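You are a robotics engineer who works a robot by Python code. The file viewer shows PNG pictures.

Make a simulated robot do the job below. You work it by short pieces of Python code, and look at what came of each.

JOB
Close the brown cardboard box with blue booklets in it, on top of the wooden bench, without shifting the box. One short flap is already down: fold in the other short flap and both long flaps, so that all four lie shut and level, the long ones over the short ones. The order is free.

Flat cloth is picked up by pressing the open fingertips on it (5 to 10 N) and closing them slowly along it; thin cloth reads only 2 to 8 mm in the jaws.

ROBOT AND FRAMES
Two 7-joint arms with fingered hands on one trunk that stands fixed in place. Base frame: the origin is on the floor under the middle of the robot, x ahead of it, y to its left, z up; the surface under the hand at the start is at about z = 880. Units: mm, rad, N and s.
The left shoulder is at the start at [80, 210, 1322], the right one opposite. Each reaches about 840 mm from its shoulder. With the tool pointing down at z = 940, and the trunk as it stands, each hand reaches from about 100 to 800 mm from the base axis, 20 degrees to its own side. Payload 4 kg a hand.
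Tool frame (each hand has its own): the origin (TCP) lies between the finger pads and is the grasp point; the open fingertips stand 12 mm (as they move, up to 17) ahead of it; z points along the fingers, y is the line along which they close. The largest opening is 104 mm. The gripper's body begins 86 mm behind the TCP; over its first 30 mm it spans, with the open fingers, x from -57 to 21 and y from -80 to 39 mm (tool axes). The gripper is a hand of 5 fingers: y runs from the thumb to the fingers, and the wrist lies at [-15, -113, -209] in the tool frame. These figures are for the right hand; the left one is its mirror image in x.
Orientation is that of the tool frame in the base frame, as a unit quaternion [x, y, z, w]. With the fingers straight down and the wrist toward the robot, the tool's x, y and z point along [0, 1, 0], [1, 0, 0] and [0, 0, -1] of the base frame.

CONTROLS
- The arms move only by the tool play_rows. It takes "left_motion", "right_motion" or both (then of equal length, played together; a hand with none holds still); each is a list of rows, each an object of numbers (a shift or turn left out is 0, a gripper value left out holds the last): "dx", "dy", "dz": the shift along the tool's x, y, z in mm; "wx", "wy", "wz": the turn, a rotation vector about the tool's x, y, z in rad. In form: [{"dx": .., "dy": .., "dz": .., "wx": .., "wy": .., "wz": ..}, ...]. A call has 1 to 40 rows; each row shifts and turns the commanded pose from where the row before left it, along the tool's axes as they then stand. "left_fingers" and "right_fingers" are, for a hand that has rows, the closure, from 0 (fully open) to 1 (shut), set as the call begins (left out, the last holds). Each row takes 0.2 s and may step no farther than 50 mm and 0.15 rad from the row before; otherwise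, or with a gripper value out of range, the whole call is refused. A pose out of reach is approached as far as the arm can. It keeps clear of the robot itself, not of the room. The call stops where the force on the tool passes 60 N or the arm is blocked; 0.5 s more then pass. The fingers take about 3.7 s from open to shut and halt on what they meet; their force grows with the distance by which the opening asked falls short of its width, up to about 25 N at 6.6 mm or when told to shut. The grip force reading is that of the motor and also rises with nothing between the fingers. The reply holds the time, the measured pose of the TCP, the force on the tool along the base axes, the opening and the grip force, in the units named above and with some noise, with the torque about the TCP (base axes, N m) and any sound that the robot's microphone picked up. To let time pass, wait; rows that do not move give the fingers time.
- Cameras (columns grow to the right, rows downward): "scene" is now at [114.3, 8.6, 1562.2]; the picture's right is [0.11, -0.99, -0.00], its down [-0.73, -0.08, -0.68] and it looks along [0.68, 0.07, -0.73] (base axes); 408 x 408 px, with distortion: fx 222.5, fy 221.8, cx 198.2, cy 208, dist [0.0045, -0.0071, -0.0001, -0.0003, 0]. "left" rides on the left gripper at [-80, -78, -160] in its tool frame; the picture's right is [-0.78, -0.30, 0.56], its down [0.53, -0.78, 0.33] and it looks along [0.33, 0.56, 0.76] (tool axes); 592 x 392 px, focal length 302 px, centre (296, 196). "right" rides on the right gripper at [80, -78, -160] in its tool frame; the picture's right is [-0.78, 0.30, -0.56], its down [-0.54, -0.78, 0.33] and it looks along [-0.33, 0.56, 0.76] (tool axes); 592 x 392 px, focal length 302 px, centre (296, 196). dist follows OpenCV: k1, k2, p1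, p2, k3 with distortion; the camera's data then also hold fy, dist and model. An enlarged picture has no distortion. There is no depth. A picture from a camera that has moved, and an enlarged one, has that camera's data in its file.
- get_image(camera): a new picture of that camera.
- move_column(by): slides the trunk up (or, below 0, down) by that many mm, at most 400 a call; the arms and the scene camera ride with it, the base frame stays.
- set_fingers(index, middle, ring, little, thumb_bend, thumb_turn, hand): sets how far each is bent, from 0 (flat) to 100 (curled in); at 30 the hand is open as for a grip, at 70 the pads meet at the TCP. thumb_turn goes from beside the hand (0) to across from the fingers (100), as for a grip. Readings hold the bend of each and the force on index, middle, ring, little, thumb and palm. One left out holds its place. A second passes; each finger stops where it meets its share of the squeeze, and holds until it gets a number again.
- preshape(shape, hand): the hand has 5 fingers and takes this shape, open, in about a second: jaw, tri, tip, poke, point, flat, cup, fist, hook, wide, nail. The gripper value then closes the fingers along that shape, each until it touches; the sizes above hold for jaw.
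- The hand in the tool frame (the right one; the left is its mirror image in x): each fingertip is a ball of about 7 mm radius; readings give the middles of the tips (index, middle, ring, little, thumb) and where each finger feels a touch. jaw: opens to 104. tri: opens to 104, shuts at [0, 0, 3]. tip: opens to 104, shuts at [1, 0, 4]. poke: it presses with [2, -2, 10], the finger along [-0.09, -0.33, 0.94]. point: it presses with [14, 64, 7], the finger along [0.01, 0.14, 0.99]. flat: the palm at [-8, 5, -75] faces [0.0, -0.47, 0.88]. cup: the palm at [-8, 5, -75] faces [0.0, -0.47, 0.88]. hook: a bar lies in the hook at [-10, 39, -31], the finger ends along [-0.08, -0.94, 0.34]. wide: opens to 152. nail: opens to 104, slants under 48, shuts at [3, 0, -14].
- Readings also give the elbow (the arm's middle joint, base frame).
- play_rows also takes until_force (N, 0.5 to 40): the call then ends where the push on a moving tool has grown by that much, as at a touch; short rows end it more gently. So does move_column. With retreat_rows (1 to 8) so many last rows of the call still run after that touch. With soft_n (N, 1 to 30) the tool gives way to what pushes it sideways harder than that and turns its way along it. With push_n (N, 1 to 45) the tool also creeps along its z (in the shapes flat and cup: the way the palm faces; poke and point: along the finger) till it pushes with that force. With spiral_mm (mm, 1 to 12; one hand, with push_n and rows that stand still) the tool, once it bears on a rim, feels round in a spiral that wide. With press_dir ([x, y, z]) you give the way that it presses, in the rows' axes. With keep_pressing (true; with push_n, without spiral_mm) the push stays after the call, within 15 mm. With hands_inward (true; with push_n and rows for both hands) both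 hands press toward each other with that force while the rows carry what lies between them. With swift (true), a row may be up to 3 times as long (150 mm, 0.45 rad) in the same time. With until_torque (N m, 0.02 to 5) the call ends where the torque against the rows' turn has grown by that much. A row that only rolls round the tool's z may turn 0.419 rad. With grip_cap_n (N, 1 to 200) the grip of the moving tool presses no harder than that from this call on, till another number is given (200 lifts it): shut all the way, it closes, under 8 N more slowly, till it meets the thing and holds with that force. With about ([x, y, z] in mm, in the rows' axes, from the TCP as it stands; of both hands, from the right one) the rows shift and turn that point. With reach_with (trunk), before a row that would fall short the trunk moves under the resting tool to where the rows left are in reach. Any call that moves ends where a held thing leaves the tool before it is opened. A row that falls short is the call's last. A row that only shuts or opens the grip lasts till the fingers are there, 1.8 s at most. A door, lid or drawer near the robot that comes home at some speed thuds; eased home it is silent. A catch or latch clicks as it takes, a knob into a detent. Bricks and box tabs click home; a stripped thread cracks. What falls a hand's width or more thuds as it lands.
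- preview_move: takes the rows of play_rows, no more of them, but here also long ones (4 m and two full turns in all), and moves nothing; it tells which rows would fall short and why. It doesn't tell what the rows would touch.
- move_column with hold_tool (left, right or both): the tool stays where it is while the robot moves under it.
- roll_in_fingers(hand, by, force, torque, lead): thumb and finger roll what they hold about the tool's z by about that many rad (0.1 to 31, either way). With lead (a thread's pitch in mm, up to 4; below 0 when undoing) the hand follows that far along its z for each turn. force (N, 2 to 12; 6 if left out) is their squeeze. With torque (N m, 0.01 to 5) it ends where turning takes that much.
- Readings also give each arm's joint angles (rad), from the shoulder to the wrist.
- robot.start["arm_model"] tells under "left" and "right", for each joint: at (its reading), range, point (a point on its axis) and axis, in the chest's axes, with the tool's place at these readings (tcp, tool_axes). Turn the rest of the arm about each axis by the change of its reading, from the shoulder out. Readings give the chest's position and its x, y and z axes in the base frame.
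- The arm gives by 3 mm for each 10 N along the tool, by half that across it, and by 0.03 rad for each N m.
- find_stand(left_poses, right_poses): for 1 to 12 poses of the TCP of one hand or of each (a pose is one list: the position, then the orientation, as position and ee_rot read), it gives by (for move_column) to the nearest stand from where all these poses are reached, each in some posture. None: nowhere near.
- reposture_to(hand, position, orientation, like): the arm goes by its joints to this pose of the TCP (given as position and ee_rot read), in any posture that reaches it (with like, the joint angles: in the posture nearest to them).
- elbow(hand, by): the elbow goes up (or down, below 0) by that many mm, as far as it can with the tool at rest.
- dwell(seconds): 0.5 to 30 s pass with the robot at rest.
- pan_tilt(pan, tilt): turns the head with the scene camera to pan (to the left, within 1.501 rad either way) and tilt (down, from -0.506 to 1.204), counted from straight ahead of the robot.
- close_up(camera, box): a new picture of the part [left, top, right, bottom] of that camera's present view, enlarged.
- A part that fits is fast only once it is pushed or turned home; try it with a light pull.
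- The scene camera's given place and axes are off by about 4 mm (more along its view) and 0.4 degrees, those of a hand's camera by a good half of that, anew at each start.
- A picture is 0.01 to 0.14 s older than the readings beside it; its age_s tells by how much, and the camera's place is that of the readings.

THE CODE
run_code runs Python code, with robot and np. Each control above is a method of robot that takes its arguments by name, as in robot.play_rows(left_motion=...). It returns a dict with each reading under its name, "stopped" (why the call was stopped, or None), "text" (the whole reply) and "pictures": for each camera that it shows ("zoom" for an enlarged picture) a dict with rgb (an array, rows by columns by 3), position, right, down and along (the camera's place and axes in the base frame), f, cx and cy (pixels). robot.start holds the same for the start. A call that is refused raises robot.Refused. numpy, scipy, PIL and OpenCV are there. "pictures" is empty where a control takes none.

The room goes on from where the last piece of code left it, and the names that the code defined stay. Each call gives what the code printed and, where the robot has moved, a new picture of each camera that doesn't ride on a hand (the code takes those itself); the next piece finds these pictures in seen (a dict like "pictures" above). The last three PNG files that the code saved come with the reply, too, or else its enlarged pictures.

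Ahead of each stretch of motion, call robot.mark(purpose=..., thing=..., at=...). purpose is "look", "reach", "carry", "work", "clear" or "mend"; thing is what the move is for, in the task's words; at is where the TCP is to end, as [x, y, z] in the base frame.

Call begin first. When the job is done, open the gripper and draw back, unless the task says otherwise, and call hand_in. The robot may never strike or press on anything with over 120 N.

Request:
begin()

```text
The code runs in /workdir/runs/start0.
t: 0.0
left_position: [566.4, 222.7, 1269.6]
left_ee_rot: [0.707, 0.707, -0.001, -0.001]
left_contact_force: [-0.1, 0.6, 0.2]
left_wrist_torque: [-0.01, 0.04, -0.04]
left_opening: 103.8
left_grip_force: 0.0
left_shape: jaw
left_bend: [30.0, 30.0, 30.0, 30.0, 30.0, 97.0]
left_finger forces: [0.0, 0.0, 0.0, 0.0, 0.1, 0.1]
left_fingertips: [[-5.6, 58.4, 1.9], [11.0, 58.8, 3.7], [28.2, 60.2, -0.7], [42.9, 57.4, -18.8], [0.2, -59.2, 1.9]]
left_joint angles: [0.752, 1.574, -0.976, 1.541, 1.114, -1.665, 0.63]
left_elbow: [287.3, 426.7, 1309.2]
right_position: [421.5, -240.5, 1226.0]
right_ee_rot: [0.707, 0.707, -0.001, 0.0]
right_contact_force: [0.2, 1.0, -0.5]
right_wrist_torque: [0.01, 0.0, 0.04]
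right_opening: 103.6
right_grip_force: 0.1
right_shape: jaw
right_bend: [30.0, 30.0, 30.0, 30.0, 30.0, 97.0]
right_finger forces: [0.0, 0.0, 0.0, 0.1, 0.0, 0.0]
right_fingertips: [[6.1, 57.4, 2.9], [-10.6, 58.8, 3.9], [-28.3, 59.4, 0.4], [-42.7, 56.8, -19.1], [-0.1, -58.9, 1.7]]
right_joint angles: [0.962, 1.265, -0.789, 2.129, 1.093, -1.979, 0.731]
right_elbow: [228.5, -449.6, 1219.6]
trunk travel left (down, up): [-697.0, 143.0]
chest position: [4.2, 1.0, 1322.7]
chest axes: [[1.0, -0.0004, -0.0027], [0.0004, 1.0, 0.0001], [0.0027, -0.0001, 1.0]]
head pan, tilt: [0.108, 0.819]
at 0 s; pictures: scene
```

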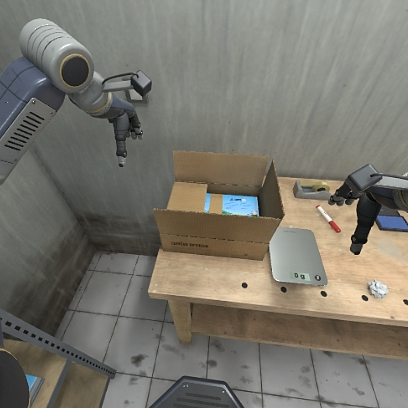

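```python
import numpy as np, json
from PIL import Image
s=robot.start
print({k:(v if k not in('pictures','text') else None) for k,v in s.items()})
p=s['pictures']['scene']; print({k:v for k,v in p.items() if k!='rgb'})
r=robot.close_up(camera='scene',box=[140,130,300,290])
z=r['pictures']['zoom']; print({k:v for k,v in z.items() if k!='rgb'}, z['rgb'].shape)
Z0=z
Image.fromarray(z['rgb']).save('z0.png')
L=robot.get_image(camera='left')['pictures']['left']; R=robot.get_image(camera='right')['pictures']['right']
Image.fromarray(L['rgb']).save('l0.png');Image.fromarray(R['rgb']).save('r0.png')
print({k:v for k,v in L.items() if k!='rgb'});print({k:v for k,v in R.items() if k!='rgb'})
```

```text
{'stopped': None, 'text': None, 't': 0.0, 'left_position': [566.4, 222.7, 1269.6], 'left_ee_rot': [0.707, 0.707, -0.001, -0.001], 'left_contact_force': [-0.1, 0.6, 0.2], 'left_wrist_torque': [-0.01, 0.04, -0.04], 'left_opening': 103.8, 'left_grip_force': 0.0, 'left_shape': 'jaw', 'left_bend': [30.0, 30.0, 30.0, 30.0, 30.0, 97.0], 'left_finger forces': [0.0, 0.0, 0.0, 0.0, 0.1, 0.1], 'left_fingertips': [[-5.6, 58.4, 1.9], [11.0, 58.8, 3.7], [28.2, 60.2, -0.7], [42.9, 57.4, -18.8], [0.2, -59.2, 1.9]], 'left_joint angles': [0.752, 1.574, -0.976, 1.541, 1.114, -1.665, 0.63], 'left_elbow': [287.3, 426.7, 1309.2], 'right_position': [421.5, -240.5, 1226.0], 'right_ee_rot': [0.707, 0.707, -0.001, 0.0], 'right_contact_force': [0.2, 1.0, -0.5], 'right_wrist_torque': [0.01, 0.0, 0.04], 'right_opening': 103.6, 'right_grip_force': 0.1, 'right_shape': 'jaw', 'right_bend': [30.0, 30.0, 30.0, 30.0, 30.0, 97.0], 'right_finger forces': [0.0, 0.0, 0.0, 0.1, 0.0, 0.0], 'right_fingertips': [[6.1, 57.4, 2.9], [-10.6, 58.8, 3.9], [-28.3, 59.4, 0.4], [-42.7, 56.8, -19.1], [-0.1, -58.9, 1.7]], 'right_joint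 angles': [0.962, 1.265, -0.789, 2.129, 1.093, -1.979, 0.731], 'right_elbow': [228.5, -449.6, 1219.6], 'trunk travel left (down, up)': [-697.0, 143.0], 'chest position': [4.2, 1.0, 1322.7], 'chest axes': [[1.0, -0.0004, -0.0027], [0.0004, 1.0, 0.0001], [0.0027, -0.0001, 1.0]], 'head pan, tilt': [0.108, 0.819], 'pictures': None, 'arm_model': {'left': {'at': [0.75294, 1.57446, -0.97581, 1.5413, 1.11335, -1.66539, 0.62954], 'range': [[-1.8675, 1.8675], [-1.15192, 2.16421], [-2.56563, 2.56563], [0.03491, 2.56563], [-2.86234, 2.86234], [-2.00713, 2.00713], [-3.00197, 3.00197]], 'point': [[76.3, 210.1, 70.3], [76.5, 210.1, 0.3], [142.2, 271.6, 0.8], [284.1, 427.3, -9.3], [326.0, 357.1, 44.9], [445.2, 237.7, 159.5], [487.5, 237.7, 103.7]], 'axis': [[-0.0027, 0.0001, 1.0], [0.6837, -0.7297, 0.0019], [-0.7297, -0.6837, -0.0055], [0.3876, -0.407, -0.8271], [-0.5845, 0.5853, -0.562], [-0.4683, -0.8089, -0.3554], [-0.6044, -0.0001, 0.7967]], 'slides': [False, False, False, False, False, False, False], 'tcp': [559.4, 222.7, -49.3], 'tool_axes': [[-0.001, 1.0, -0.0006], [1.0, 0.001, 0.0032], [0.0032, -0.0006, -1.0]]}, 'right': {'at': [0.96133, 1.26606, -0.78837, 2.13, 1.09258, -1.97955, 0.73042], 'range': [[-1.8675, 1.8675], [-1.15192, 2.16421], [-2.56563, 2.56563], [0.03491, 2.56563], [-2.86234, 2.86234], [-2.00713, 2.00713], [-3.00197, 3.00197]], 'point': [[76.3, -209.9, 70.3], [76.5, -209.9, 0.3], [125.7, -280.3, -26.5], [226.5, -449.2, -102.7], [239.0, -379.6, -34.7], [301.0, -254.8, 114.2], [343.3, -254.8, 58.5]], 'axis': [[0.0027, -0.0001, -1.0], [-0.8199, -0.5725, -0.0021], [0.5469, -0.7822, -0.2985], [-0.458, -0.578, 0.6754], [0.3039, 0.6122, 0.73], [0.5308, -0.7451, 0.4038], [0.6052, -0.0004, -0.7961]], 'slides': [False, False, False, False, False, False, False], 'tcp': [415.3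, -239.8, -94.6], 'tool_axes': [[0.0005, 1.0, -0.0001], [1.0, -0.0005, 0.0042], [0.0042, -0.0001, -1.0]]}}}
{'position': array([ 114.3,    8.6, 1562.2]), 'right': array([ 1.077e-01, -9.942e-01, -4.000e-04]), 'down': array([-0.7277, -0.0786, -0.6814]), 'along': array([ 0.6774,  0.0737, -0.7319]), 'f': 222.5, 'cx': 198.2, 'cy': 208.0, 'fy': 221.8, 'dist': array([ 0.0045, -0.0071, -0.0001, -0.0003,  0.    ]), 'model': 'radial', 'age_s': 0.02}
{'position': array([ 114.3,    8.6, 1562.2]), 'right': array([ 1.077e-01, -9.942e-01, -4.000e-04]), 'down': array([-0.7277, -0.0786, -0.6814]), 'along': array([ 0.6774,  0.0737, -0.7319]), 'f': 565.7, 'cx': 148.4, 'cy': 198.6, 'age_s': 0.02} (408, 408, 3)
{'position': array([ 488.2,  141.2, 1429.4]), 'right': array([-0.2968, -0.7767, -0.5556]), 'down': array([-0.7782,  0.5338, -0.3306]), 'along': array([ 0.5534,  0.3343, -0.763 ]), 'f': 301.8, 'cx': 296.0, 'cy': 196.0, 'age_s': 0.032}
{'position': array([ 344.7, -160.5, 1385.7]), 'right': array([ 0.2954, -0.7767,  0.5563]), 'down': array([-0.7789, -0.533 , -0.3306]), 'along': array([ 0.5533, -0.3356, -0.7624]), 'f': 301.8, 'cx': 296.0, 'cy': 196.0, 'age_s': 0.015}
at 0 s; pictures: z0.png, l0.png, r0.png
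```

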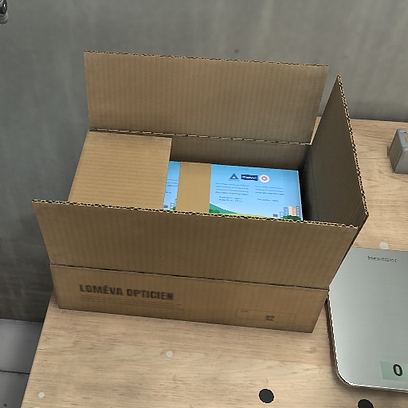

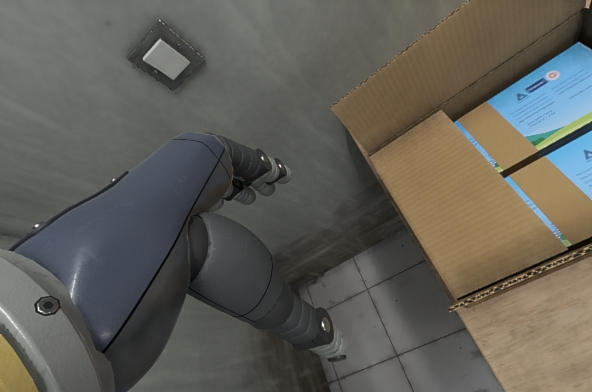

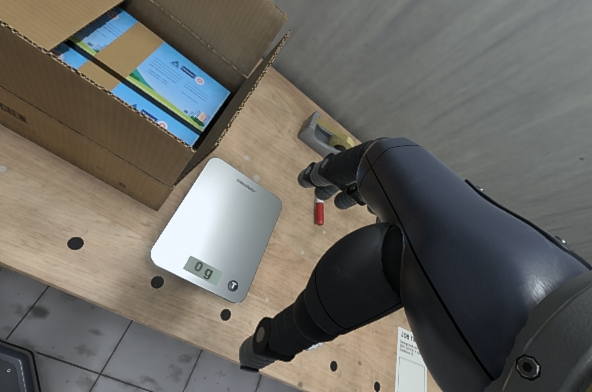

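```python
from PIL import ImageDraw
def ray(c,u,v):
    d=c['along']+c['right']*(u-c['cx'])/c['f']+c['down']*(v-c['cy'])/c.get('fy',c['f'])
    return np.array(c['position'],float), d/np.linalg.norm(d)
def onz(c,u,v,z):
    o,d=ray(c,u,v); return o+d*(z-o[2])/d[2]
def tri(*obs):
    A=np.zeros((3,3));b=np.zeros(3)
    rs=[ray(*o) for o in obs]
    for o,d in rs:
        M=np.eye(3)-np.outer(d,d);A+=M;b+=M@o
    p=np.linalg.solve(A,b)
    return p,[float(np.linalg.norm(np.cross(p-o,d))) for o,d in rs]
def proj(c,p):
    q=np.array(p,float)-c['position']; zz=q@c['along']
    return np.array([c['cx']+c['f']*(q@c['right'])/zz, c['cy']+c.get('fy',c['f'])*(q@c['down'])/zz])
def zoom(cam,box,name=None,scale=2):
    z=robot.close_up(camera=cam,box=box)['pictures']['zoom']
    z=dict(z)
    if scale!=1:
        h,w=z['rgb'].shape[:2]
        z['rgb']=np.array(Image.fromarray(z['rgb']).resize((w*scale,h*scale),Image.BICUBIC))
        z['f']*=scale; z['cx']=z['cx']*scale; z['cy']=z['cy']*scale
    if name: Image.fromarray(z['rgb']).save(name)
    return z
SA=zoom('scene',[145,140,225,270],'a.png')
SB=zoom('scene',[215,140,295,270],'b.png')
RA=zoom('right',[120,0,320,230],'c.png')
print(SA['rgb'].shape,RA['rgb'].shape)
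```

```text
(816, 816, 3) (784, 1184, 3)
at 0 s; pictures: a.png, b.png, c.png
```

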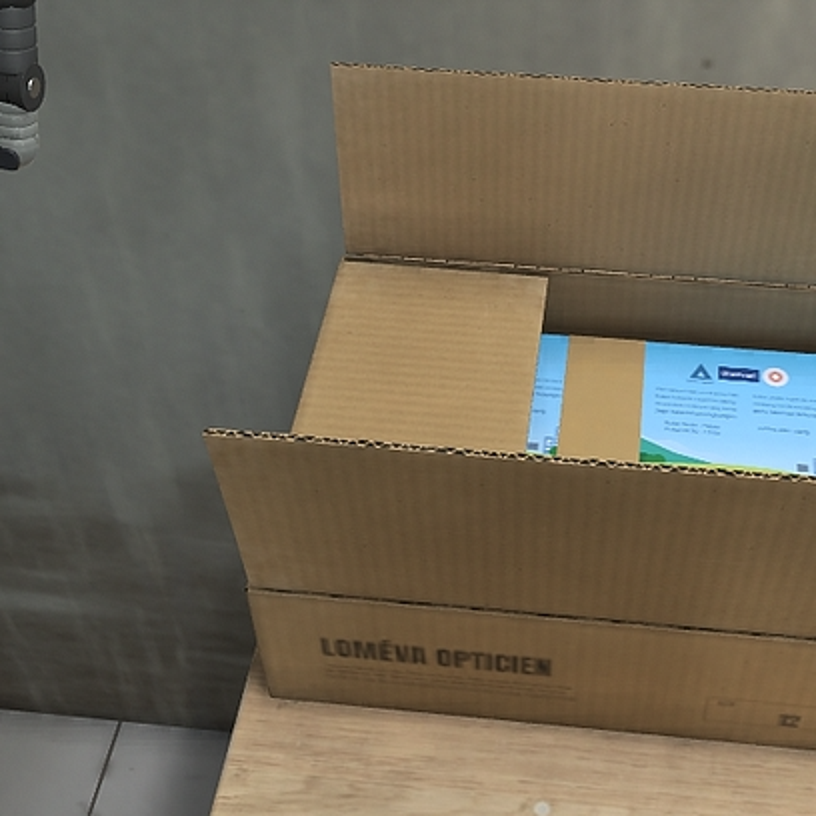

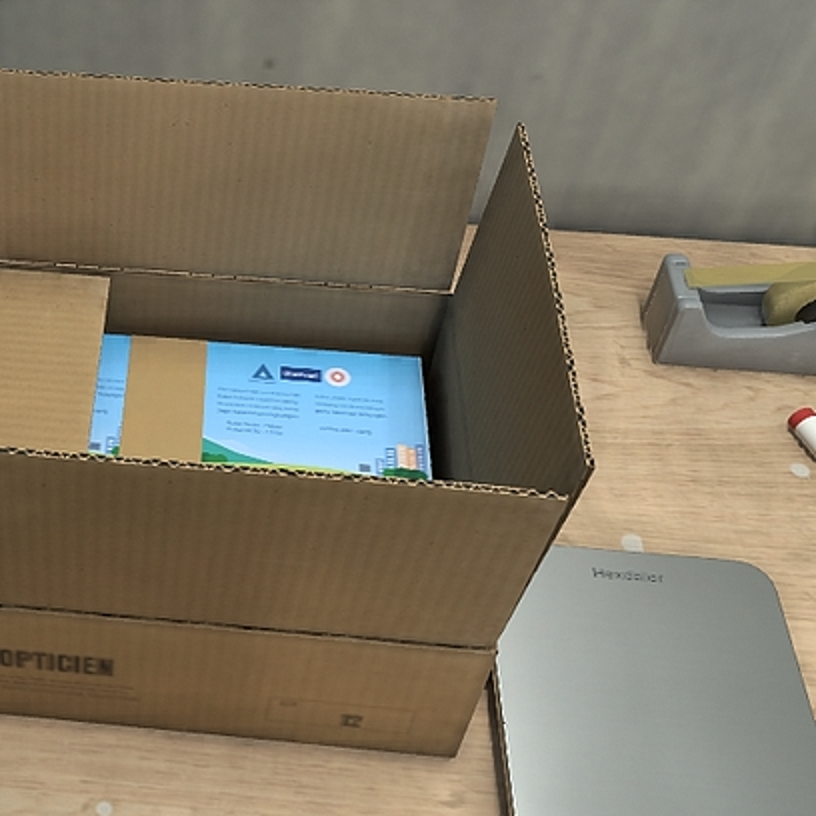

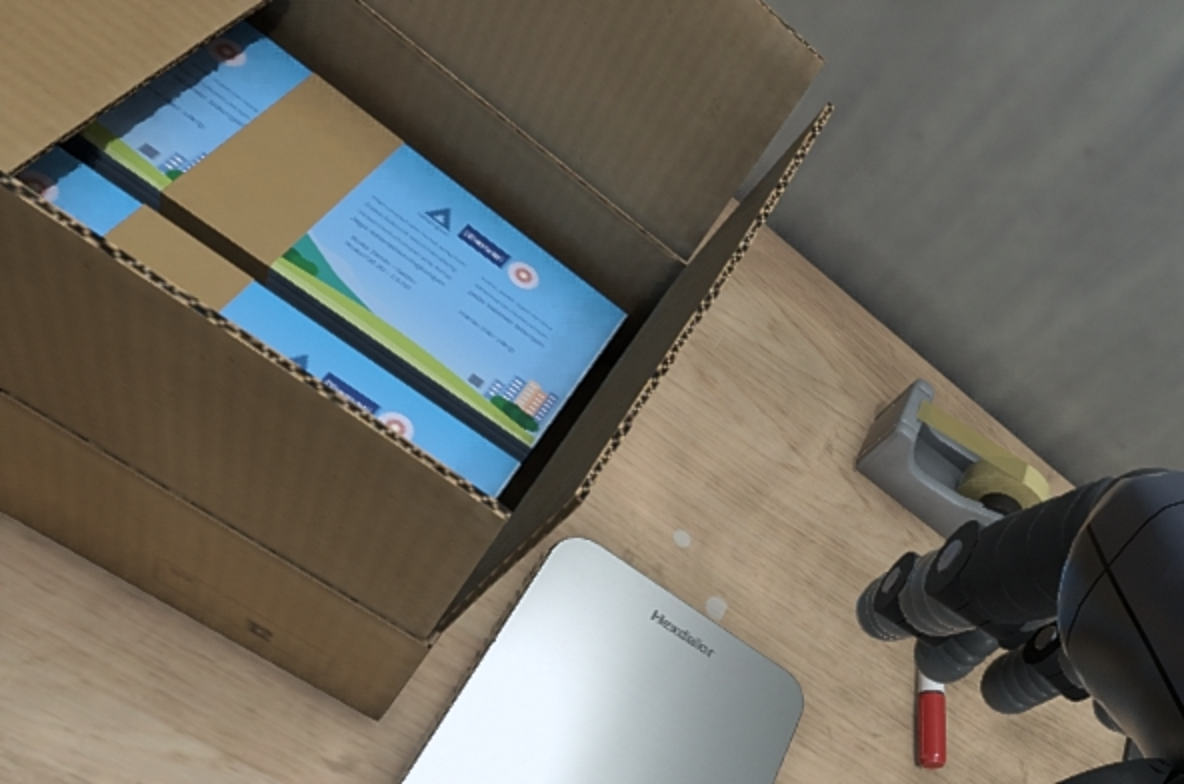

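```python
LA=zoom('left',[300,60,592,340],'a.png')
for n,o in dict(near_bot_R=[(SB,455,757),(RA,379,719)],near_hinge_R=[(SB,496,651),(RA,430,642)],near_tip_R=[(SB,568,496),(RA,508,515)],
 short_tip_near=[(SB,592,465),(RA,581,497)],short_tip_far=[(SB,521,123),(RA,830,104)],far_tip_R=[(SB,496,99),(RA,823,60)],far_hinge_R=[(SB,451,292),(RA,686,262)],
 book_far_R=[(SB,422,357),(RA,627,316)],dot=[(SB,631,541),(RA,716,607)]).items():
    p,e=tri(*o);print(n,p.round(1),np.round(e,1))
```

```text
near_bot_R [ 526.2 -165.9  881.8] [4.2 4.2]
near_hinge_R [ 525.5 -164.6  985.6] [4. 4.]
near_tip_R [ 507.7 -161.2 1123.9] [3.1 3.1]
short_tip_near [ 529.3 -175.2 1120.6] [3.1 3.1]
short_tip_far [ 760.2 -171.9 1131.7] [1.2 1.2]
far_tip_R [ 776.7 -160.  1134.5] [1. 1.]
far_hinge_R [ 766.8 -161.  1007.8] [2.8 2.8]
book_far_R [ 759.  -152.2  959.7] [2.6 2.6]
dot [ 681.3 -284.4  891.7] [3.1 3.1]
at 0 s; pictures: a.png
```

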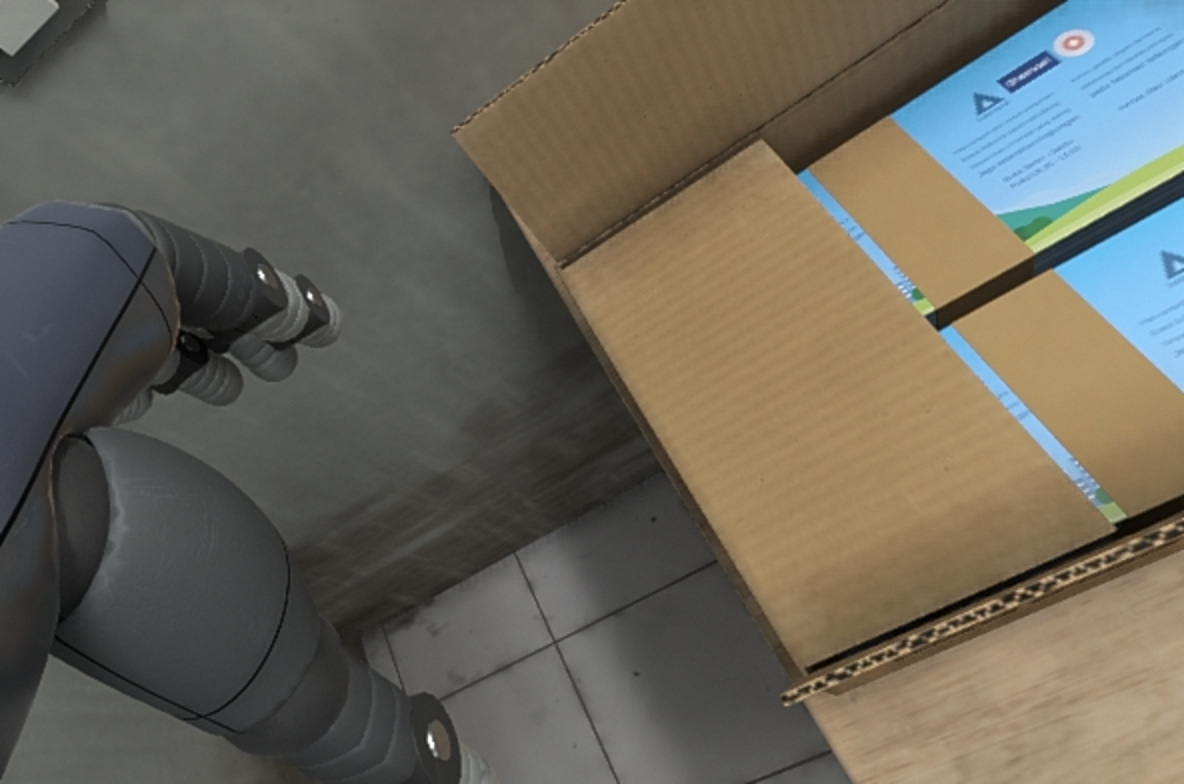

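```python
for n,o in dict(far_tip_L=[(SA,331,63),(LA,452,131)],far_hinge_L=[(SA,345,257),(LA,560,264)],near_tip_L=[(SA,204,432),(LA,783,699)],sl_far=[(SA,548,278),(LA,762,139)]).items():
    p,e=tri(*o);print(n,p.round(1),np.round(e,1))
from scipy.optimize import least_squares
from scipy.spatial.transform import Rotation as Rot
def model(q):
    cx,cy,yaw,Lh,Wh,z0,zh,fl,an,af,ar,al,fs,dz=q
    Rz=Rot.from_rotvec([0,0,yaw]).as_matrix()
    P={}
    for s,n in((1,'L'),(-1,'R')):
        P['nb'+n]=[-Wh,s*Lh,z0];P['nh'+n]=[-Wh,s*Lh,zh];P['fh'+n]=[Wh-3,s*(Lh-2),zh]
        P['nt'+n]=[-Wh+2-fl*np.sin(an),s*(Lh-1),zh+fl*np.cos(an)]
        P['ft'+n]=[Wh-2+fl*np.sin(af),s*(Lh-1),zh+fl*np.cos(af)]
    for s,n in((1,'f'),(-1,'n')):
        P['rt'+n]=[s*(Wh-5),-Lh+2-fs*np.sin(ar),zh-dz+fs*np.cos(ar)]
        P['lt'+n]=[s*(Wh-5),Lh-2+fs*np.sin(al),zh-dz+2+fs*np.cos(al)]
    return {k:Rz@np.array(v)+[cx,cy,0] for k,v in P.items()}
obs=[('nbR',0,SB,455,757),('nbR',2,RA,379,719),('nhR',0,SB,496,651),('nhR',2,RA,430,642),('ntR',0,SB,568,496),('ntR',2,RA,508,515),
('rtn',0,SB,592,465),('rtn',2,RA,581,497),('rtf',0,SB,521,123),('rtf',2,RA,830,104),('ftR',0,SB,496,99),('ftR',2,RA,823,60),('fhR',0,SB,451,292),('fhR',2,RA,686,262),
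('ftL',0,SA,331,63),('ftL',1,LA,452,131),('fhL',0,SA,345,257),('fhL',1,LA,560,264),('ntL',0,SA,204,432),('ntL',1,LA,783,699),('ltf',0,SA,548,278),('ltf',1,LA,762,139),('ltn',1,LA,1113,529),
('nhL',0,SA,247,589),('nbL',0,SA,271,696)]
def adj(c,e):
    c=dict(c);Rr=Rot.from_rotvec(e[3:]).as_matrix()
    c['position']=c['position']+e[:3]
    for k in('right','down','along'):c[k]=Rr@c[k]
    return c
def res(x):
    P=model(x[:14]);E=x[14:].reshape(3,6);r=[]
    for n,i,c,u,v in obs:r+=list((proj(adj(c,E[i]),P[n])-[u,v])/2.0)
    for i,s in enumerate((1,.6,.6)):r+=list(E[i,:3]/(3.5*s))+list(E[i,3:]/(0.006*s+0.002))
    r+=[(x[5]-880)/5,(x[13]-4)/2]
    return np.array(r)
x0=np.r_[645,0,0,165,120,880,1000,120,0.1,0.1,0.1,-1.57,120,4,np.zeros(18)]
sol=least_squares(res,x0);X=sol.x
cov=np.linalg.inv(sol.jac.T@sol.jac)
for n,a,b in zip('cx,cy,yaw,Lh,Wh,z0,zh,fl,an,af,ar,al,fs,dz'.split(','),X,np.sqrt(np.diag(cov))):print(n,round(a,3),round(b,3))
E=X[14:].reshape(3,6);print(E.round(4),sol.cost)
for k,v in model(X[:14]).items():print(k,v.round(1))
print(res(X)[:50].round(1))
S0=adj(robot.start['pictures']['scene'],E[0])
print('bench back edge',onz(adj(SB,E[0]),560,230,X[5]),onz(adj(SB,E[0]),810,246,X[5]),onz(adj(RA,E[2]),770,228,X[5]),onz(adj(RA,E[2]),1060,472,X[5]))
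print('front',onz(S0,149,291,X[5]),onz(S0,400,320,X[5]))
```

```text
far_tip_L [ 823.5  180.7 1103. ] [0.3 0.3]
far_hinge_L [809.4 180.7 964.8] [0.1 0.1]
near_tip_L [ 518.5  180.5 1107.4] [0.1 0.1]
sl_far [802.5  45.7 965. ] [0.1 0.1]
cx 664.707 3.064
cy 9.701 1.934
yaw -0.003 0.004
Lh 172.27 1.077
Wh 133.342 1.064
z0 880.886 3.587
zh 984.694 3.088
fl 132.683 1.674
an 0.132 0.006
af 0.104 0.019
ar 0.109 0.004
al -1.622 0.013
fs 130.431 1.089
dz 0.627 1.035
[[ 3.8272e+00 -1.0400e-01 -3.7801e+00  6.0000e-03 -6.5000e-03  2.4000e-03]
 [-1.1487e+00  1.7118e+00  3.1932e+00 -8.0000e-04  2.7000e-03 -1.1000e-03]
 [-2.2900e-01 -1.6745e+00 -1.9886e+00  5.1000e-03 -2.8000e-03 -2.7000e-03]] 21.976186308048195
nbL [531.8 182.3 880.9]
nhL [531.8 182.3 984.7]
fhL [795.5 179.6 984.7]
ntL [ 516.3  181.3 1116.2]
ftL [ 810.2  180.6 1116.7]
nbR [ 530.9 -162.2  880.9]
nhR [ 530.9 -162.2  984.7]
fhR [ 794.6 -160.9  984.7]
ntR [ 515.4 -161.2 1116.2]
ftR [ 809.4 -161.9 1116.7]
rtf [ 792.6 -175.1 1113.7]
ltf [793.1  49.4 979.4]
rtn [ 535.9 -174.4 1113.7]
ltn [536.5  50.  979.4]
[-0.9 -0.5 -0.3 -0.7  0.1 -1.8  0.7 -1.3  0.6  0.6  1.2  0.7  0.3  1.1
 -1.6  0.8  0.5 -0.6  0.9 -0.3 -0.2 -0.2  0.3 -0.1 -1.3  1.1 -1.5  0.8
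 -0.2  0.4 -0.4  0.3  0.6 -0.1  0.1 -0.5 -0.9  0.3 -0.7 -0.3  0.2  0.7
 -0.8 -0.6  1.2  1.   0.5 -1.4  0.6  0.4]
bench back edge [1001.68750319 -282.94736896  880.88563555] [1001.52496871 -468.38521248  880.88563555] [1001.03383708 -196.53502374  880.88563555] [ 998.56778006 -497.42783319  880.88563555]
front [384.99673017 195.29173302 880.88563555] [ 379.82766729 -531.78484572  880.88563555]
at 0 s; pictures: none, as the robot has not moved
```

```python
print('book top',tri((adj(SB,E[0]),422,357),(adj(RA,E[2]),627,316)))
RD=np.array([[0,1,0],[1,0,0],[0,0,-1.]]).T
state={'last':robot.start}
def pose(h):
    r=state['last'];return np.array(r[h+'_position'],float),Rot.from_quat(r[h+'_ee_rot']).as_matrix()
def rows_from(p,Rm,way):
    rows=[]
    for q,Q in way:
        d=Rm.T@(np.array(q,float)-p);w=Rot.from_matrix(Rm.T@Q).as_rotvec()
        rows.append(dict(dx=float(d[0]),dy=float(d[1]),dz=float(d[2]),wx=float(w[0]),wy=float(w[1]),wz=float(w[2])))
        p,Rm=np.array(q,float),Q
    return rows
from scipy.interpolate import CubicSpline
from scipy.spatial.transform import Slerp
def smooth(pts,Rs,n,ease=True):
    pts=np.array(pts,float);s=np.r_[0,np.cumsum(np.linalg.norm(np.diff(pts,axis=0),axis=1))];s/=s[-1]
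    cs=CubicSpline(s,pts,bc_type='natural');sl=Slerp(s,Rot.from_matrix(Rs))
    t=np.arange(1,n+1)/n
    if ease:t=0.35*t+0.65*(1-np.cos(np.pi*t))/2
    t=np.clip(t,0,1)
    return [(cs(u),sl(u).as_matrix()) for u in t]
def show(r,h):
    print('t',r['t'],'stop',r['stopped'],h,r[h+'_position'],r[h+'_ee_rot'],'F',r[h+'_contact_force'],'T',r[h+'_wrist_torque'],'ff',r[h+'_finger forces'])
    for k in r:
        if 'sound' in k or 'mean' in k or 'touch' in k: print('  ',k,r[k])
cmd={h:pose(h) for h in('left','right')}
def play(h,way,**kw):
    rows=rows_from(*cmd[h],way)
    r=robot.play_rows(**{h+'_motion':rows},**kw);state['last']=r
    cmd[h]=(np.array(way[-1][0],float),way[-1][1]) if r['stopped'] is None else pose(h)
    show(r,h);return r
def short_tcp(phi,r=100):
    a=np.radians(phi)
    c=np.array([-160.5,984])+r*np.array([np.sin(a),np.cos(a)])+9*np.array([-np.cos(a),np.sin(a)])
    return np.array([665,c[0]-6,c[1]+3])
p,Rm=cmd['right']
w1=smooth([p,[560,-228,1160],[665,-210,1088]],[Rm,RD,RD],10)
w2=[(short_tcp(a),RD) for a in np.linspace(-10,90,14)]
print(robot.preview_move(right_motion=rows_from(p,Rm,w1+w2))['text'])
for h,y in(('right',-20),('left',40)):
    p,Rm=cmd[h]
    w=[([700,y,1170],RD),([780,y,1150],RD),([780,y,1090],RD),([700,y,1080],RD),([635,y,1000],RD),([560,y,1160],RD),([550,y,1090],RD),([690,y,1000],RD)]
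    print(h,robot.preview_move(**{h+'_motion':rows_from(p,Rm,w)})['text'])
```

```text
book top (array([ 781.14067734, -151.72681445,  941.93464632]), [0.5876405282546686, 0.587640528254578])
every row is in reach
right fingertips at the last pose, as now bent (base frame): [[722.0, -60.0, 993.0], [723.0, -77.0, 992.0], [723.0, -94.0, 996.0], [721.0, -109.0, 1015.0], [605.0, -66.0, 994.0]]
right right hand would fall short: row 2, 3 (row 2: joint 4 at its end (1 is at the shoulder); short by 13.0 mm and 0.0 rad; another posture of the arm reaches the last pose; with reach_with the robot looks for a place from which the rows are in reach)
right fingertips at the last pose, as now bent (base frame): [[747.0, -13.0, 997.0], [748.0, -30.0, 996.0], [748.0, -47.0, 1000.0], [746.0, -62.0, 1019.0], [630.0, -19.0, 998.0]]
left left hand would fall short: row 2, 3 (row 2: joint 4 at its end (1 is at the shoulder); short by 9.0 mm and 0.0 rad; another posture of the arm reaches the last pose; with reach_with the robot looks for a place from which the rows are in reach)
left fingertips at the last pose, as now bent (base frame): [[747.0, 34.0, 998.0], [748.0, 51.0, 997.0], [749.0, 68.0, 1001.0], [746.0, 83.0, 1020.0], [630.0, 40.0, 999.0]]
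at 0 s; pictures: scene
```

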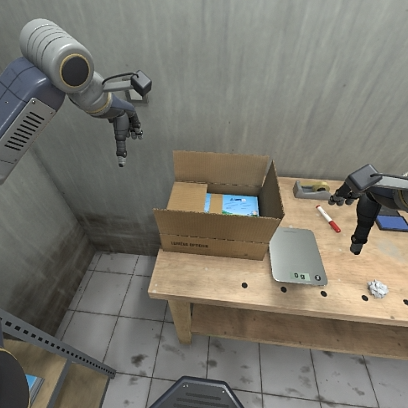

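```python
robot.mark(purpose='reach',thing='standing short flap of the cardboard box',at=[665,-210,1088])
r=play('right',w1)
print(r['text'])
R1=robot.get_image(camera='right')['pictures']['right']
im=Image.fromarray(R1['rgb']).resize((1184,784),Image.BICUBIC);d=ImageDraw.Draw(im)
for k,v in model(X[:14]).items():
    u=proj(adj(R1,E[2]),v)*2
    d.ellipse([u[0]-4,u[1]-4,u[0]+4,u[1]+4],outline='red');d.text(tuple(u+5),k,fill='red')
im.save('r1.png')
```

```text
t 3.0 stop None right [665.1, -211.6, 1089.8] [0.706, 0.708, -0.001, 0.0] F [-0.6, -0.1, -0.5] T [-0.01, 0.01, -0.01] ff [0.0, 0.0, 0.0, 0.0, 0.0, 0.0]
t: 3.0
left_position: [566.2, 223.1, 1270.0]
left_ee_rot: [0.707, 0.707, -0.001, -0.001]
left_contact_force: [-0.1, 0.2, -0.3]
left_wrist_torque: [0.0, 0.04, 0.03]
left_opening: 103.8
left_grip_force: 0.1
left_shape: jaw
left_bend: [30.0, 30.0, 30.0, 30.0, 30.0, 97.0]
left_finger forces: [0.0, 0.1, 0.0, 0.0, 0.0, 0.0]
left_fingertips: [[-5.6, 58.4, 1.9], [11.0, 58.8, 3.7], [28.2, 60.2, -0.7], [42.9, 57.4, -18.8], [0.2, -59.2, 1.9]]
left_joint angles: [0.754, 1.574, -0.974, 1.545, 1.115, -1.669, 0.63]
left_elbow: [286.5, 425.8, 1313.4]
right_position: [665.1, -211.6, 1089.8]
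right_ee_rot: [0.706, 0.708, -0.001, 0.0]
right_contact_force: [-0.6, -0.1, -0.5]
right_wrist_torque: [-0.01, 0.01, -0.01]
right_opening: 103.6
right_grip_force: 0.2
right_shape: jaw
right_bend: [30.0, 30.0, 30.0, 30.0, 30.0, 97.0]
right_finger forces: [0.0, 0.0, 0.0, 0.0, 0.0, 0.0]
right_fingertips: [[6.1, 57.4, 2.9], [-10.6, 58.8, 3.9], [-28.3, 59.4, 0.4], [-42.7, 56.8, -19.1], [-0.1, -58.9, 1.7]]
right_joint angles: [0.579, 1.22, -1.122, 1.22, 0.768, -1.265, 0.499]
right_elbow: [304.8, -379.4, 1211.0]
right joints allow a turn about the tool's z of: [1.745, -1.396]
trunk travel left (down, up): [-697.0, 143.0]
chest position: [4.9, 0.6, 1322.1]
chest axes: [[1.0, 0.0, -0.0034], [0.0, 1.0, -0.0002], [0.0034, 0.0002, 1.0]]
head pan, tilt: [0.108, 0.819]
at 3 s; pictures: scene, r1.png
```

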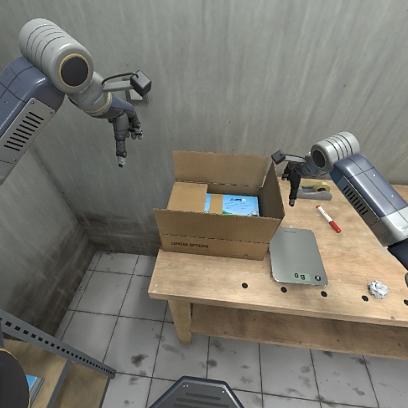

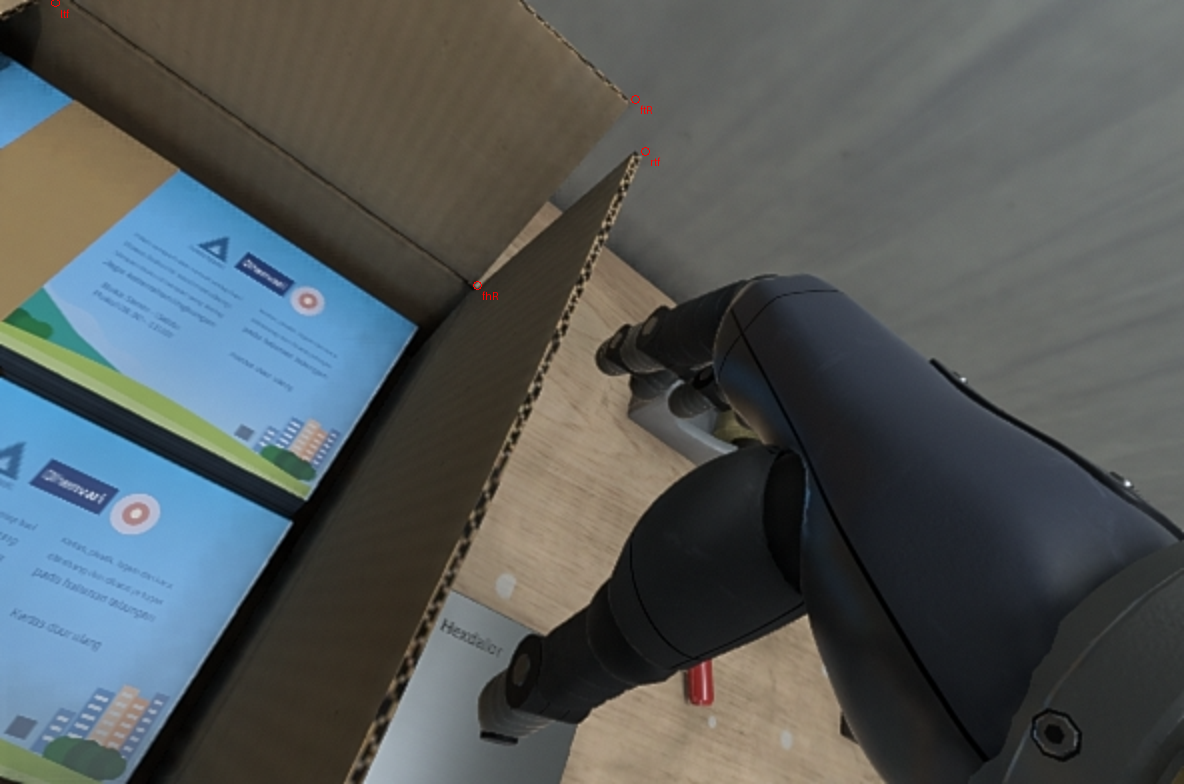

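```python
def x2(c):
    c=dict(c);c['f']*=2;c['cx']*=2;c['cy']*=2;return c
R1b=x2(R1)
obs+=[('ftR',2,R1b,628,101),('rtf',2,R1b,637,153),('fhR',2,R1b,476,286)]
sol=least_squares(res,X);X=sol.x;E=X[14:].reshape(3,6)
print(X[:14].round(3),sol.cost)
robot.mark(purpose='work',thing='standing short flap of the cardboard box',at=[float(v) for v in short_tcp(88)])
way=[(np.array([665,-198,1087.]),RD)]+[(short_tcp(a),RD) for a in np.linspace(-4,44,7)]
r=play('right',way)
if r['stopped'] is None and np.linalg.norm(r['right_contact_force'])<5:
    way=[(short_tcp(a),RD) for a in (52,60,68,75,81,85,88)]
    r=play('right',way)
R2=robot.get_image(camera='right')['pictures']['right']
Image.fromarray(R2['rgb']).resize((1184,784),Image.BICUBIC).save('r1.png')
S2=zoom('scene',[140,130,300,290],'a.png')
```

```text
[ 6.63751e+02  1.09890e+01  1.00000e-03  1.72444e+02  1.33197e+02
  8.78585e+02  9.83155e+02  1.32350e+02  1.28000e-01  1.11000e-01
  1.08000e-01 -1.62200e+00  1.30528e+02  6.11000e-01] 26.243454317041646
t 5.1 stop None right [665.6, -101.8, 1065.7] [0.707, 0.707, -0.001, 0.0] F [-0.7, -0.2, -0.2] T [0.01, 0.02, 0.03] ff [0.0, 0.0, 0.0, 0.1, 0.0, 0.0]
t 6.9 stop None right [665.3, -65.9, 1000.6] [0.706, 0.708, -0.001, 0.0] F [0.7, -0.5, 0.2] T [-0.01, -0.02, 0.0] ff [0.0, 0.1, 0.1, 0.0, 0.0, 0.0]
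at 7 s; pictures: scene, r1.png, a.png
```

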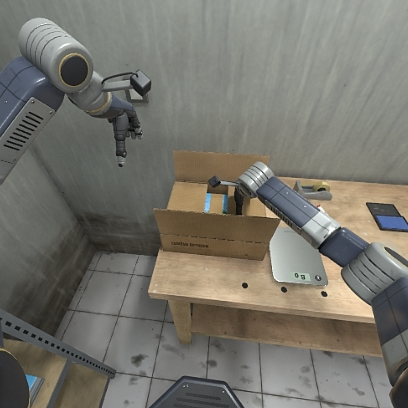

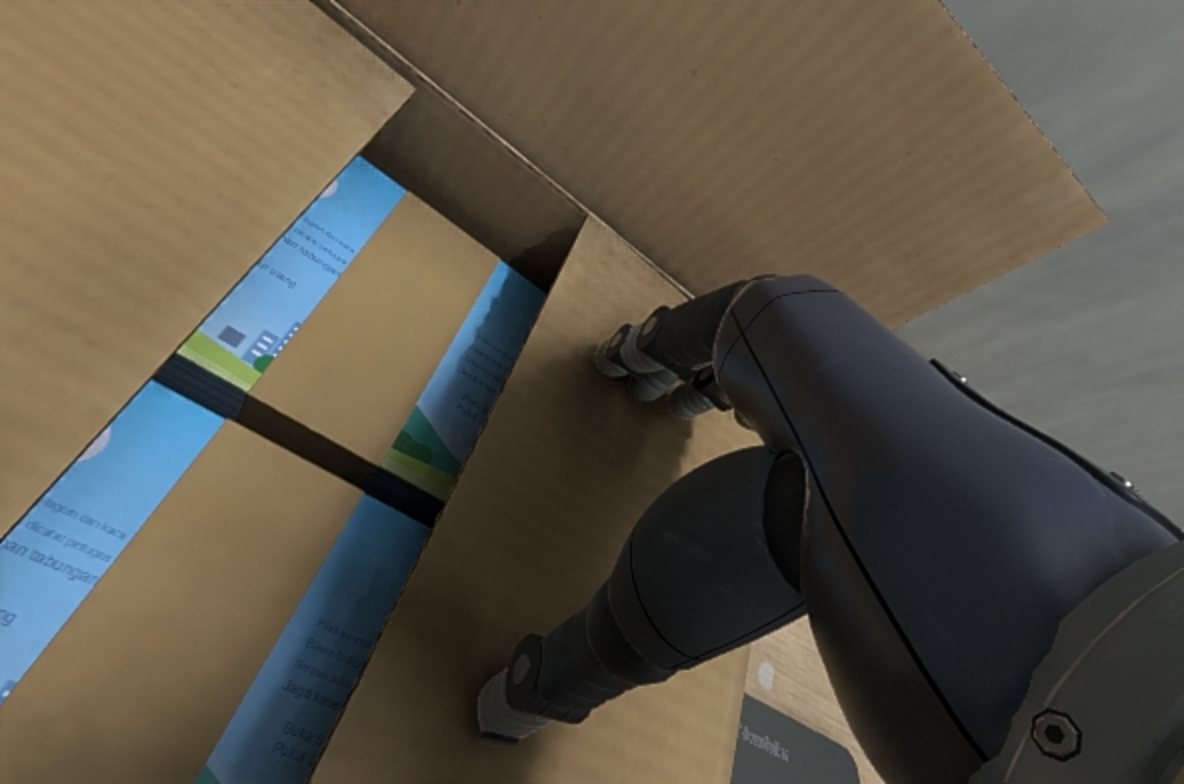

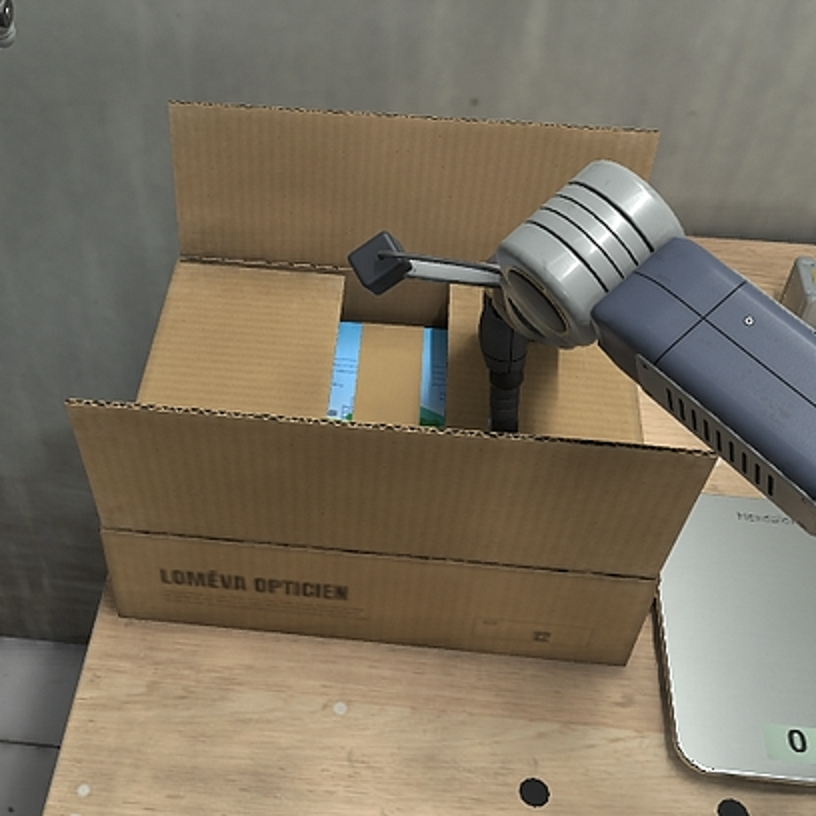

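```python
R2b=x2(R2)
print('rtf',tri((adj(S2,E[0]),449,285),(adj(R2b,E[2]),588,216)))
print('ltf',tri((adj(S2,E[0]),345,275),(adj(R2b,E[2]),415,91)))
print('ftR',tri((adj(S2,E[0]),659,130),(adj(R2b,E[2]),1109,223)))
def onx(c,u,v,x):
    o,d=ray(c,u,v); return o+d*(x-o[0])/d[0]
for uv in((588,216),(415,91)):print(onx(adj(R2b,E[2]),*uv,792))
for uv in((330,5),(500,142),(690,295)):print('hinge',onx(adj(R2b,E[2]),*uv,794))
def pitch(deg): # fingers lean forward (+x) for deg>0
    return Rot.from_rotvec([0,-np.radians(deg),0]).as_matrix()@RD
TIP=np.array([-10.6,58.8,3.9]);TH=np.array([0,-58.9,1.7])
for h in('right','left'):
  for pt in(0,10,20):
    Q=pitch(pt);y=10
    t=TIP*[1 if h=='right' else -1,1,1]
    w=[(np.array(c)-Q@t,Q) for c in([760,y,1140],[830,y,1140],[830,y,1090],[760,y,1080],[700,y,1000])]
    print(h,pt,robot.preview_move(**{h+'_motion':rows_from(*cmd[h],w)})['text'])
```

```text
rtf (array([781.54639797, -28.92613122, 988.96887623]), [2.1471402350653146, 2.147140235065239])
ltf (array([779.01746204,  50.4265828 , 989.76427054]), [0.9006090118783225, 0.9006090118783538])
ftR (array([ 799.18117152, -159.06045707, 1119.59029474]), [2.073612744907647, 2.0736127449076007])
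[792.         -30.89160778 982.78731067]
[792.          52.87989941 977.0145383 ]
hinge [794.          91.82743948 982.15441454]
hinge [794.          15.94037595 982.31507826]
hinge [794.         -91.63960023 982.59812446]
right 0 right hand would fall short: row 2, 3 (row 2: joint 4 at its end (1 is at the shoulder); short by 20.0 mm and 0.0 rad; another posture of the arm reaches the last pose; with reach_with the robot looks for a place from which the rows are in reach)
right fingertips at the last pose, as now bent (base frame): [[699.0, 28.0, 1002.0], [700.0, 11.0, 1000.0], [700.0, -6.0, 1004.0], [698.0, -22.0, 1023.0], [582.0, 22.0, 1002.0]]
right 10 every row is in reach
right fingertips at the last pose, as now bent (base frame): [[698.0, 28.0, 1001.0], [700.0, 11.0, 1000.0], [699.0, -6.0, 1004.0], [694.0, -22.0, 1023.0], [583.0, 22.0, 982.0]]
right 20 every row is in reach
right fingertips at the last pose, as now bent (base frame): [[699.0, 28.0, 1001.0], [700.0, 11.0, 1001.0], [698.0, -6.0, 1004.0], [690.0, -22.0, 1021.0], [588.0, 22.0, 962.0]]
left 0 left hand would fall short: row 2, 3 (row 2: joint 4 at its end (1 is at the shoulder); short by 10.0 mm and 0.0 rad; another posture of the arm reaches the last pose; with reach_with the robot looks for a place from which the rows are in reach)
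left fingertips at the last pose, as now bent (base frame): [[698.0, -7.0, 1002.0], [699.0, 10.0, 1001.0], [700.0, 27.0, 1005.0], [697.0, 42.0, 1024.0], [581.0, -1.0, 1003.0]]
left 10 every row is in reach
left fingertips at the last pose, as now bent (base frame): [[698.0, -7.0, 1002.0], [699.0, 10.0, 1001.0], [699.0, 27.0, 1005.0], [693.0, 42.0, 1023.0], [583.0, -1.0, 982.0]]
left 20 every row is in reach
left fingertips at the last pose, as now bent (base frame): [[698.0, -7.0, 1002.0], [699.0, 10.0, 1001.0], [699.0, 27.0, 1005.0], [689.0, 42.0, 1022.0], [588.0, -1.0, 962.0]]
at 7 s; pictures: scene
```

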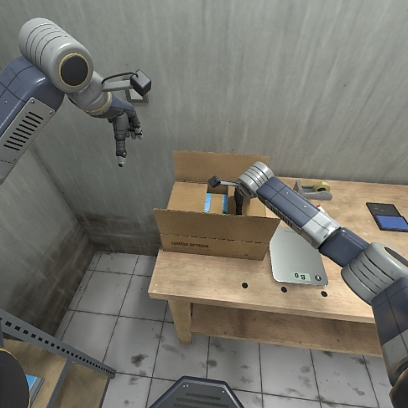

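```python
obs+=[('ftR',2,R2b,1109,223),('ltf',2,R2b,415,91)]
free=[[(2,RA,403,144),(2,R1b,180,169),(2,R2b,502,261),(0,SB,207,342),(1,LA,891,118)],
      [(2,RA,313,73),(2,R1b,76,101),(2,R2b,408,192),(0,SB,131,337),(1,LA,808,168)],
      [(2,RA,627,316),(2,R1b,418,327),(0,SB,422,357)],
      [(0,S2,449,285),(2,R2b,588,216)],
      [(0,SB,631,541),(2,RA,716,607),(2,R1b,506,585)]]
def res2(x):
    r=list(res(x[:32]));E=x[14:32].reshape(3,6);F=x[32:].reshape(-1,3)
    for f,ob in zip(F,free):
        for i,c,u,v in ob:r+=list((proj(adj(c,E[i]),f)-[u,v])/2.0)
    return np.array(r)
F0=np.array([tri(*[(adj(c,E[i]),u,v) for i,c,u,v in ob])[0] for ob in free])
sol=least_squares(res2,np.r_[X,F0.ravel()],loss='soft_l1');X=sol.x[:32];E=X[14:].reshape(3,6)
np.set_printoptions(suppress=True)
print(X[:14].round(3),sol.cost);print(E.round(4));print(sol.x[32:].reshape(-1,3).round(1));print(res2(sol.x).round(1))
print(tri((RA,823,60),(R1b,628,101),(R2b,1109,223)))
print(tri((RA,686,262),(R1b,476,286)))
for k,v in model(X[:14]).items():print(k,v.round(1))
zz=zoom('right',[260,120,400,230],'a.png')
```

```text
[661.045  11.335   0.003 171.64  132.028 881.465 987.049 132.107   0.132
   0.09    0.105  -1.624 129.25    0.982] 31.771121304974475
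[[ 4.3824 -0.3392 -2.4848  0.0052 -0.0028  0.0068]
 [-3.527   2.4623  1.6801 -0.0017  0.0035  0.0044]
 [ 0.8905 -2.0757 -0.9042  0.0042  0.0021  0.0066]]
[[ 777.6  -12.8  942.9]
 [ 778.1   36.3  942.7]
 [ 777.8 -148.5  943.1]
 [ 784.5  -28.3  989.3]
 [ 690.4 -281.6  883.2]]
[-1.2 -0.7 -0.8 -1.2  0.4 -2.8  0.5 -2.2  1.1  0.1  0.3  0.4 -0.3  1.1
 -3.5  0.5  0.1 -0.3  0.7 -0.1  0.4  0.2  0.7  0.4 -1.1  0.7 -0.9  0.7
 -0.9  0.8 -0.   1.   0.2 -0.4  0.2 -0.4 -0.6 -0.  -0.4 -0.1 -0.5  0.6
 -0.6 -0.1  1.   1.1  0.8 -2.2  1.1  0.5  1.2  0.4  0.8 -0.  -1.5  0.3
 -0.2 -3.6  0.7 -0.   1.3 -0.1 -0.7  0.6 -0.4  0.9 -1.7  1.2  0.8 -0.3
  0.6  0.8  0.4 -1.  -0.4  0.7  0.4  1.2  0.3 -1.5 -0.1 -0.2 -0.2  1.1
 -0.2 -0.3  0.1  0.1 -0.2 -1.3 -0.2  0.5 -0.3  0.4  0.4 -0.5 -0.  -0.4
 -0.2 -0.   0.1 -0.6  0.3  0.4 -0.3  0.4  0.1 -2.8 -0.4  0.4  0.4  0.7
 -0.  -0.9 -0.   0. ]
(array([ 800.53840858, -159.23096357, 1120.81389801]), [1.3417424992925149, 1.6302553622269036, 1.2924483654431627])
(array([ 791.41535532, -160.06993003,  989.26831927]), [0.7986911468801403, 0.7986911468800877])
nbL [528.4 182.5 881.5]
nhL [528.4 182.5 987. ]
fhL [789.5 181.4 987. ]
ntL [ 513.   181.5 1118. ]
ftL [ 802.4  182.5 1118.6]
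nbR [ 529.6 -160.8  881.5]
nhR [ 529.6 -160.8  987. ]
fhR [ 790.6 -157.9  987. ]
ntR [ 514.2 -159.8 1118. ]
ftR [ 803.5 -158.8 1118.6]
rtf [ 788.7 -171.4 1114.6]
ltf [787.9  52.3 981.2]
rtn [ 534.6 -172.3 1114.6]
ltn [533.9  51.5 981.2]
at 7 s; pictures: a.png
```

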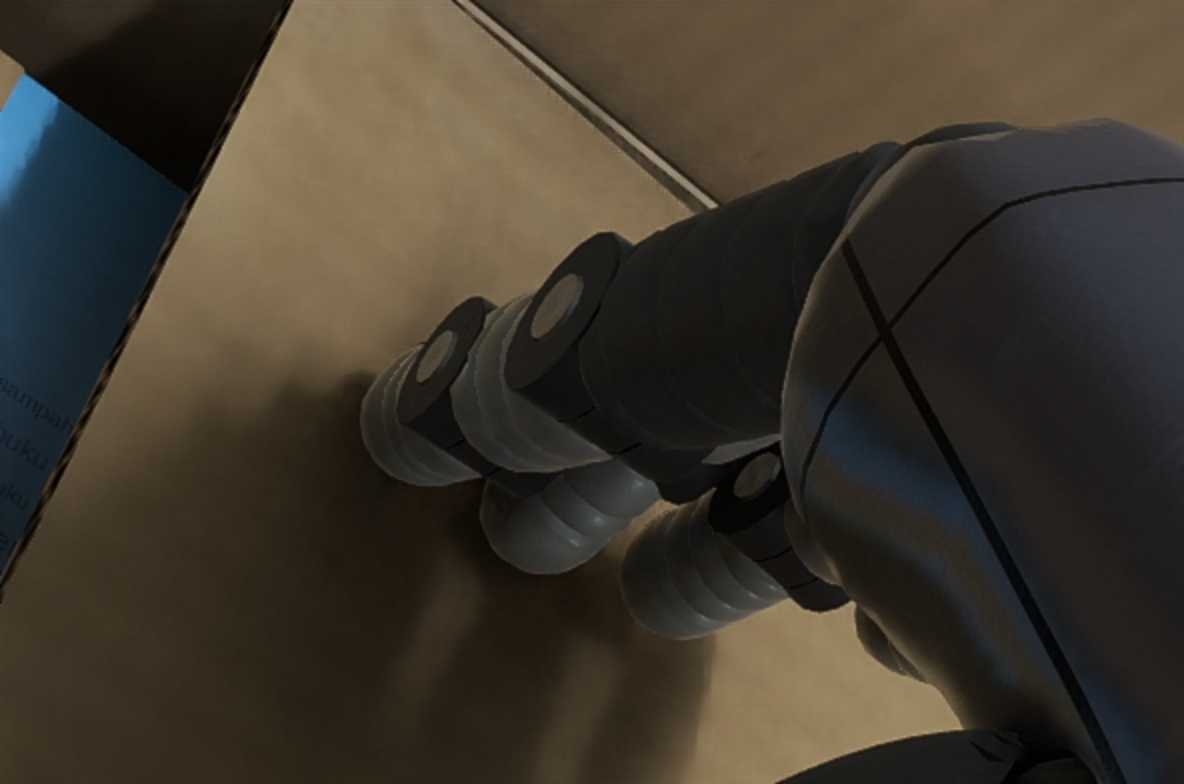

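```python
robot.mark(purpose='work',thing='short flap of the cardboard box',at=[665,-66,993])
r=play('right',[([665,-66.5,995.5],RD),([665,-66.3,993],RD)])
R3=robot.get_image(camera='right')['pictures']['right']
robot.mark(purpose='clear',thing='short flap of the cardboard box',at=[672,-58,1050])
r=play('right',[([665,-66,1003],RD),([667,-64,1024],pitch(1)),([672,-58,1050],pitch(2.5))])
R4=robot.get_image(camera='right')['pictures']['right']
Image.fromarray(R3['rgb']).resize((1184,784),Image.BICUBIC).save('r1.png')
Image.fromarray(R4['rgb']).resize((1184,784),Image.BICUBIC).save('r2.png')
S3=zoom('scene',[140,130,300,290],'a.png')
```

```text
t 7.6 stop None right [664.5, -65.8, 995.2] [0.708, 0.706, 0.001, 0.0] F [-0.2, -1.9, 1.8] T [0.04, -0.15, 0.0] ff [0.0, 1.9, 0.0, 0.0, 0.0, 0.0]
   right_touch [None, [-9.3, 61.3, 11.0], None, None, None]
t 8.7 stop None right [671.4, -55.8, 1050.6] [0.707, 0.707, 0.016, 0.012] F [1.3, 0.0, -0.4] T [-0.04, 0.02, -0.03] ff [0.0, 0.0, 0.0, 0.1, 0.0, 0.0]
at 9 s; pictures: scene, r1.png, r2.png, a.png
```

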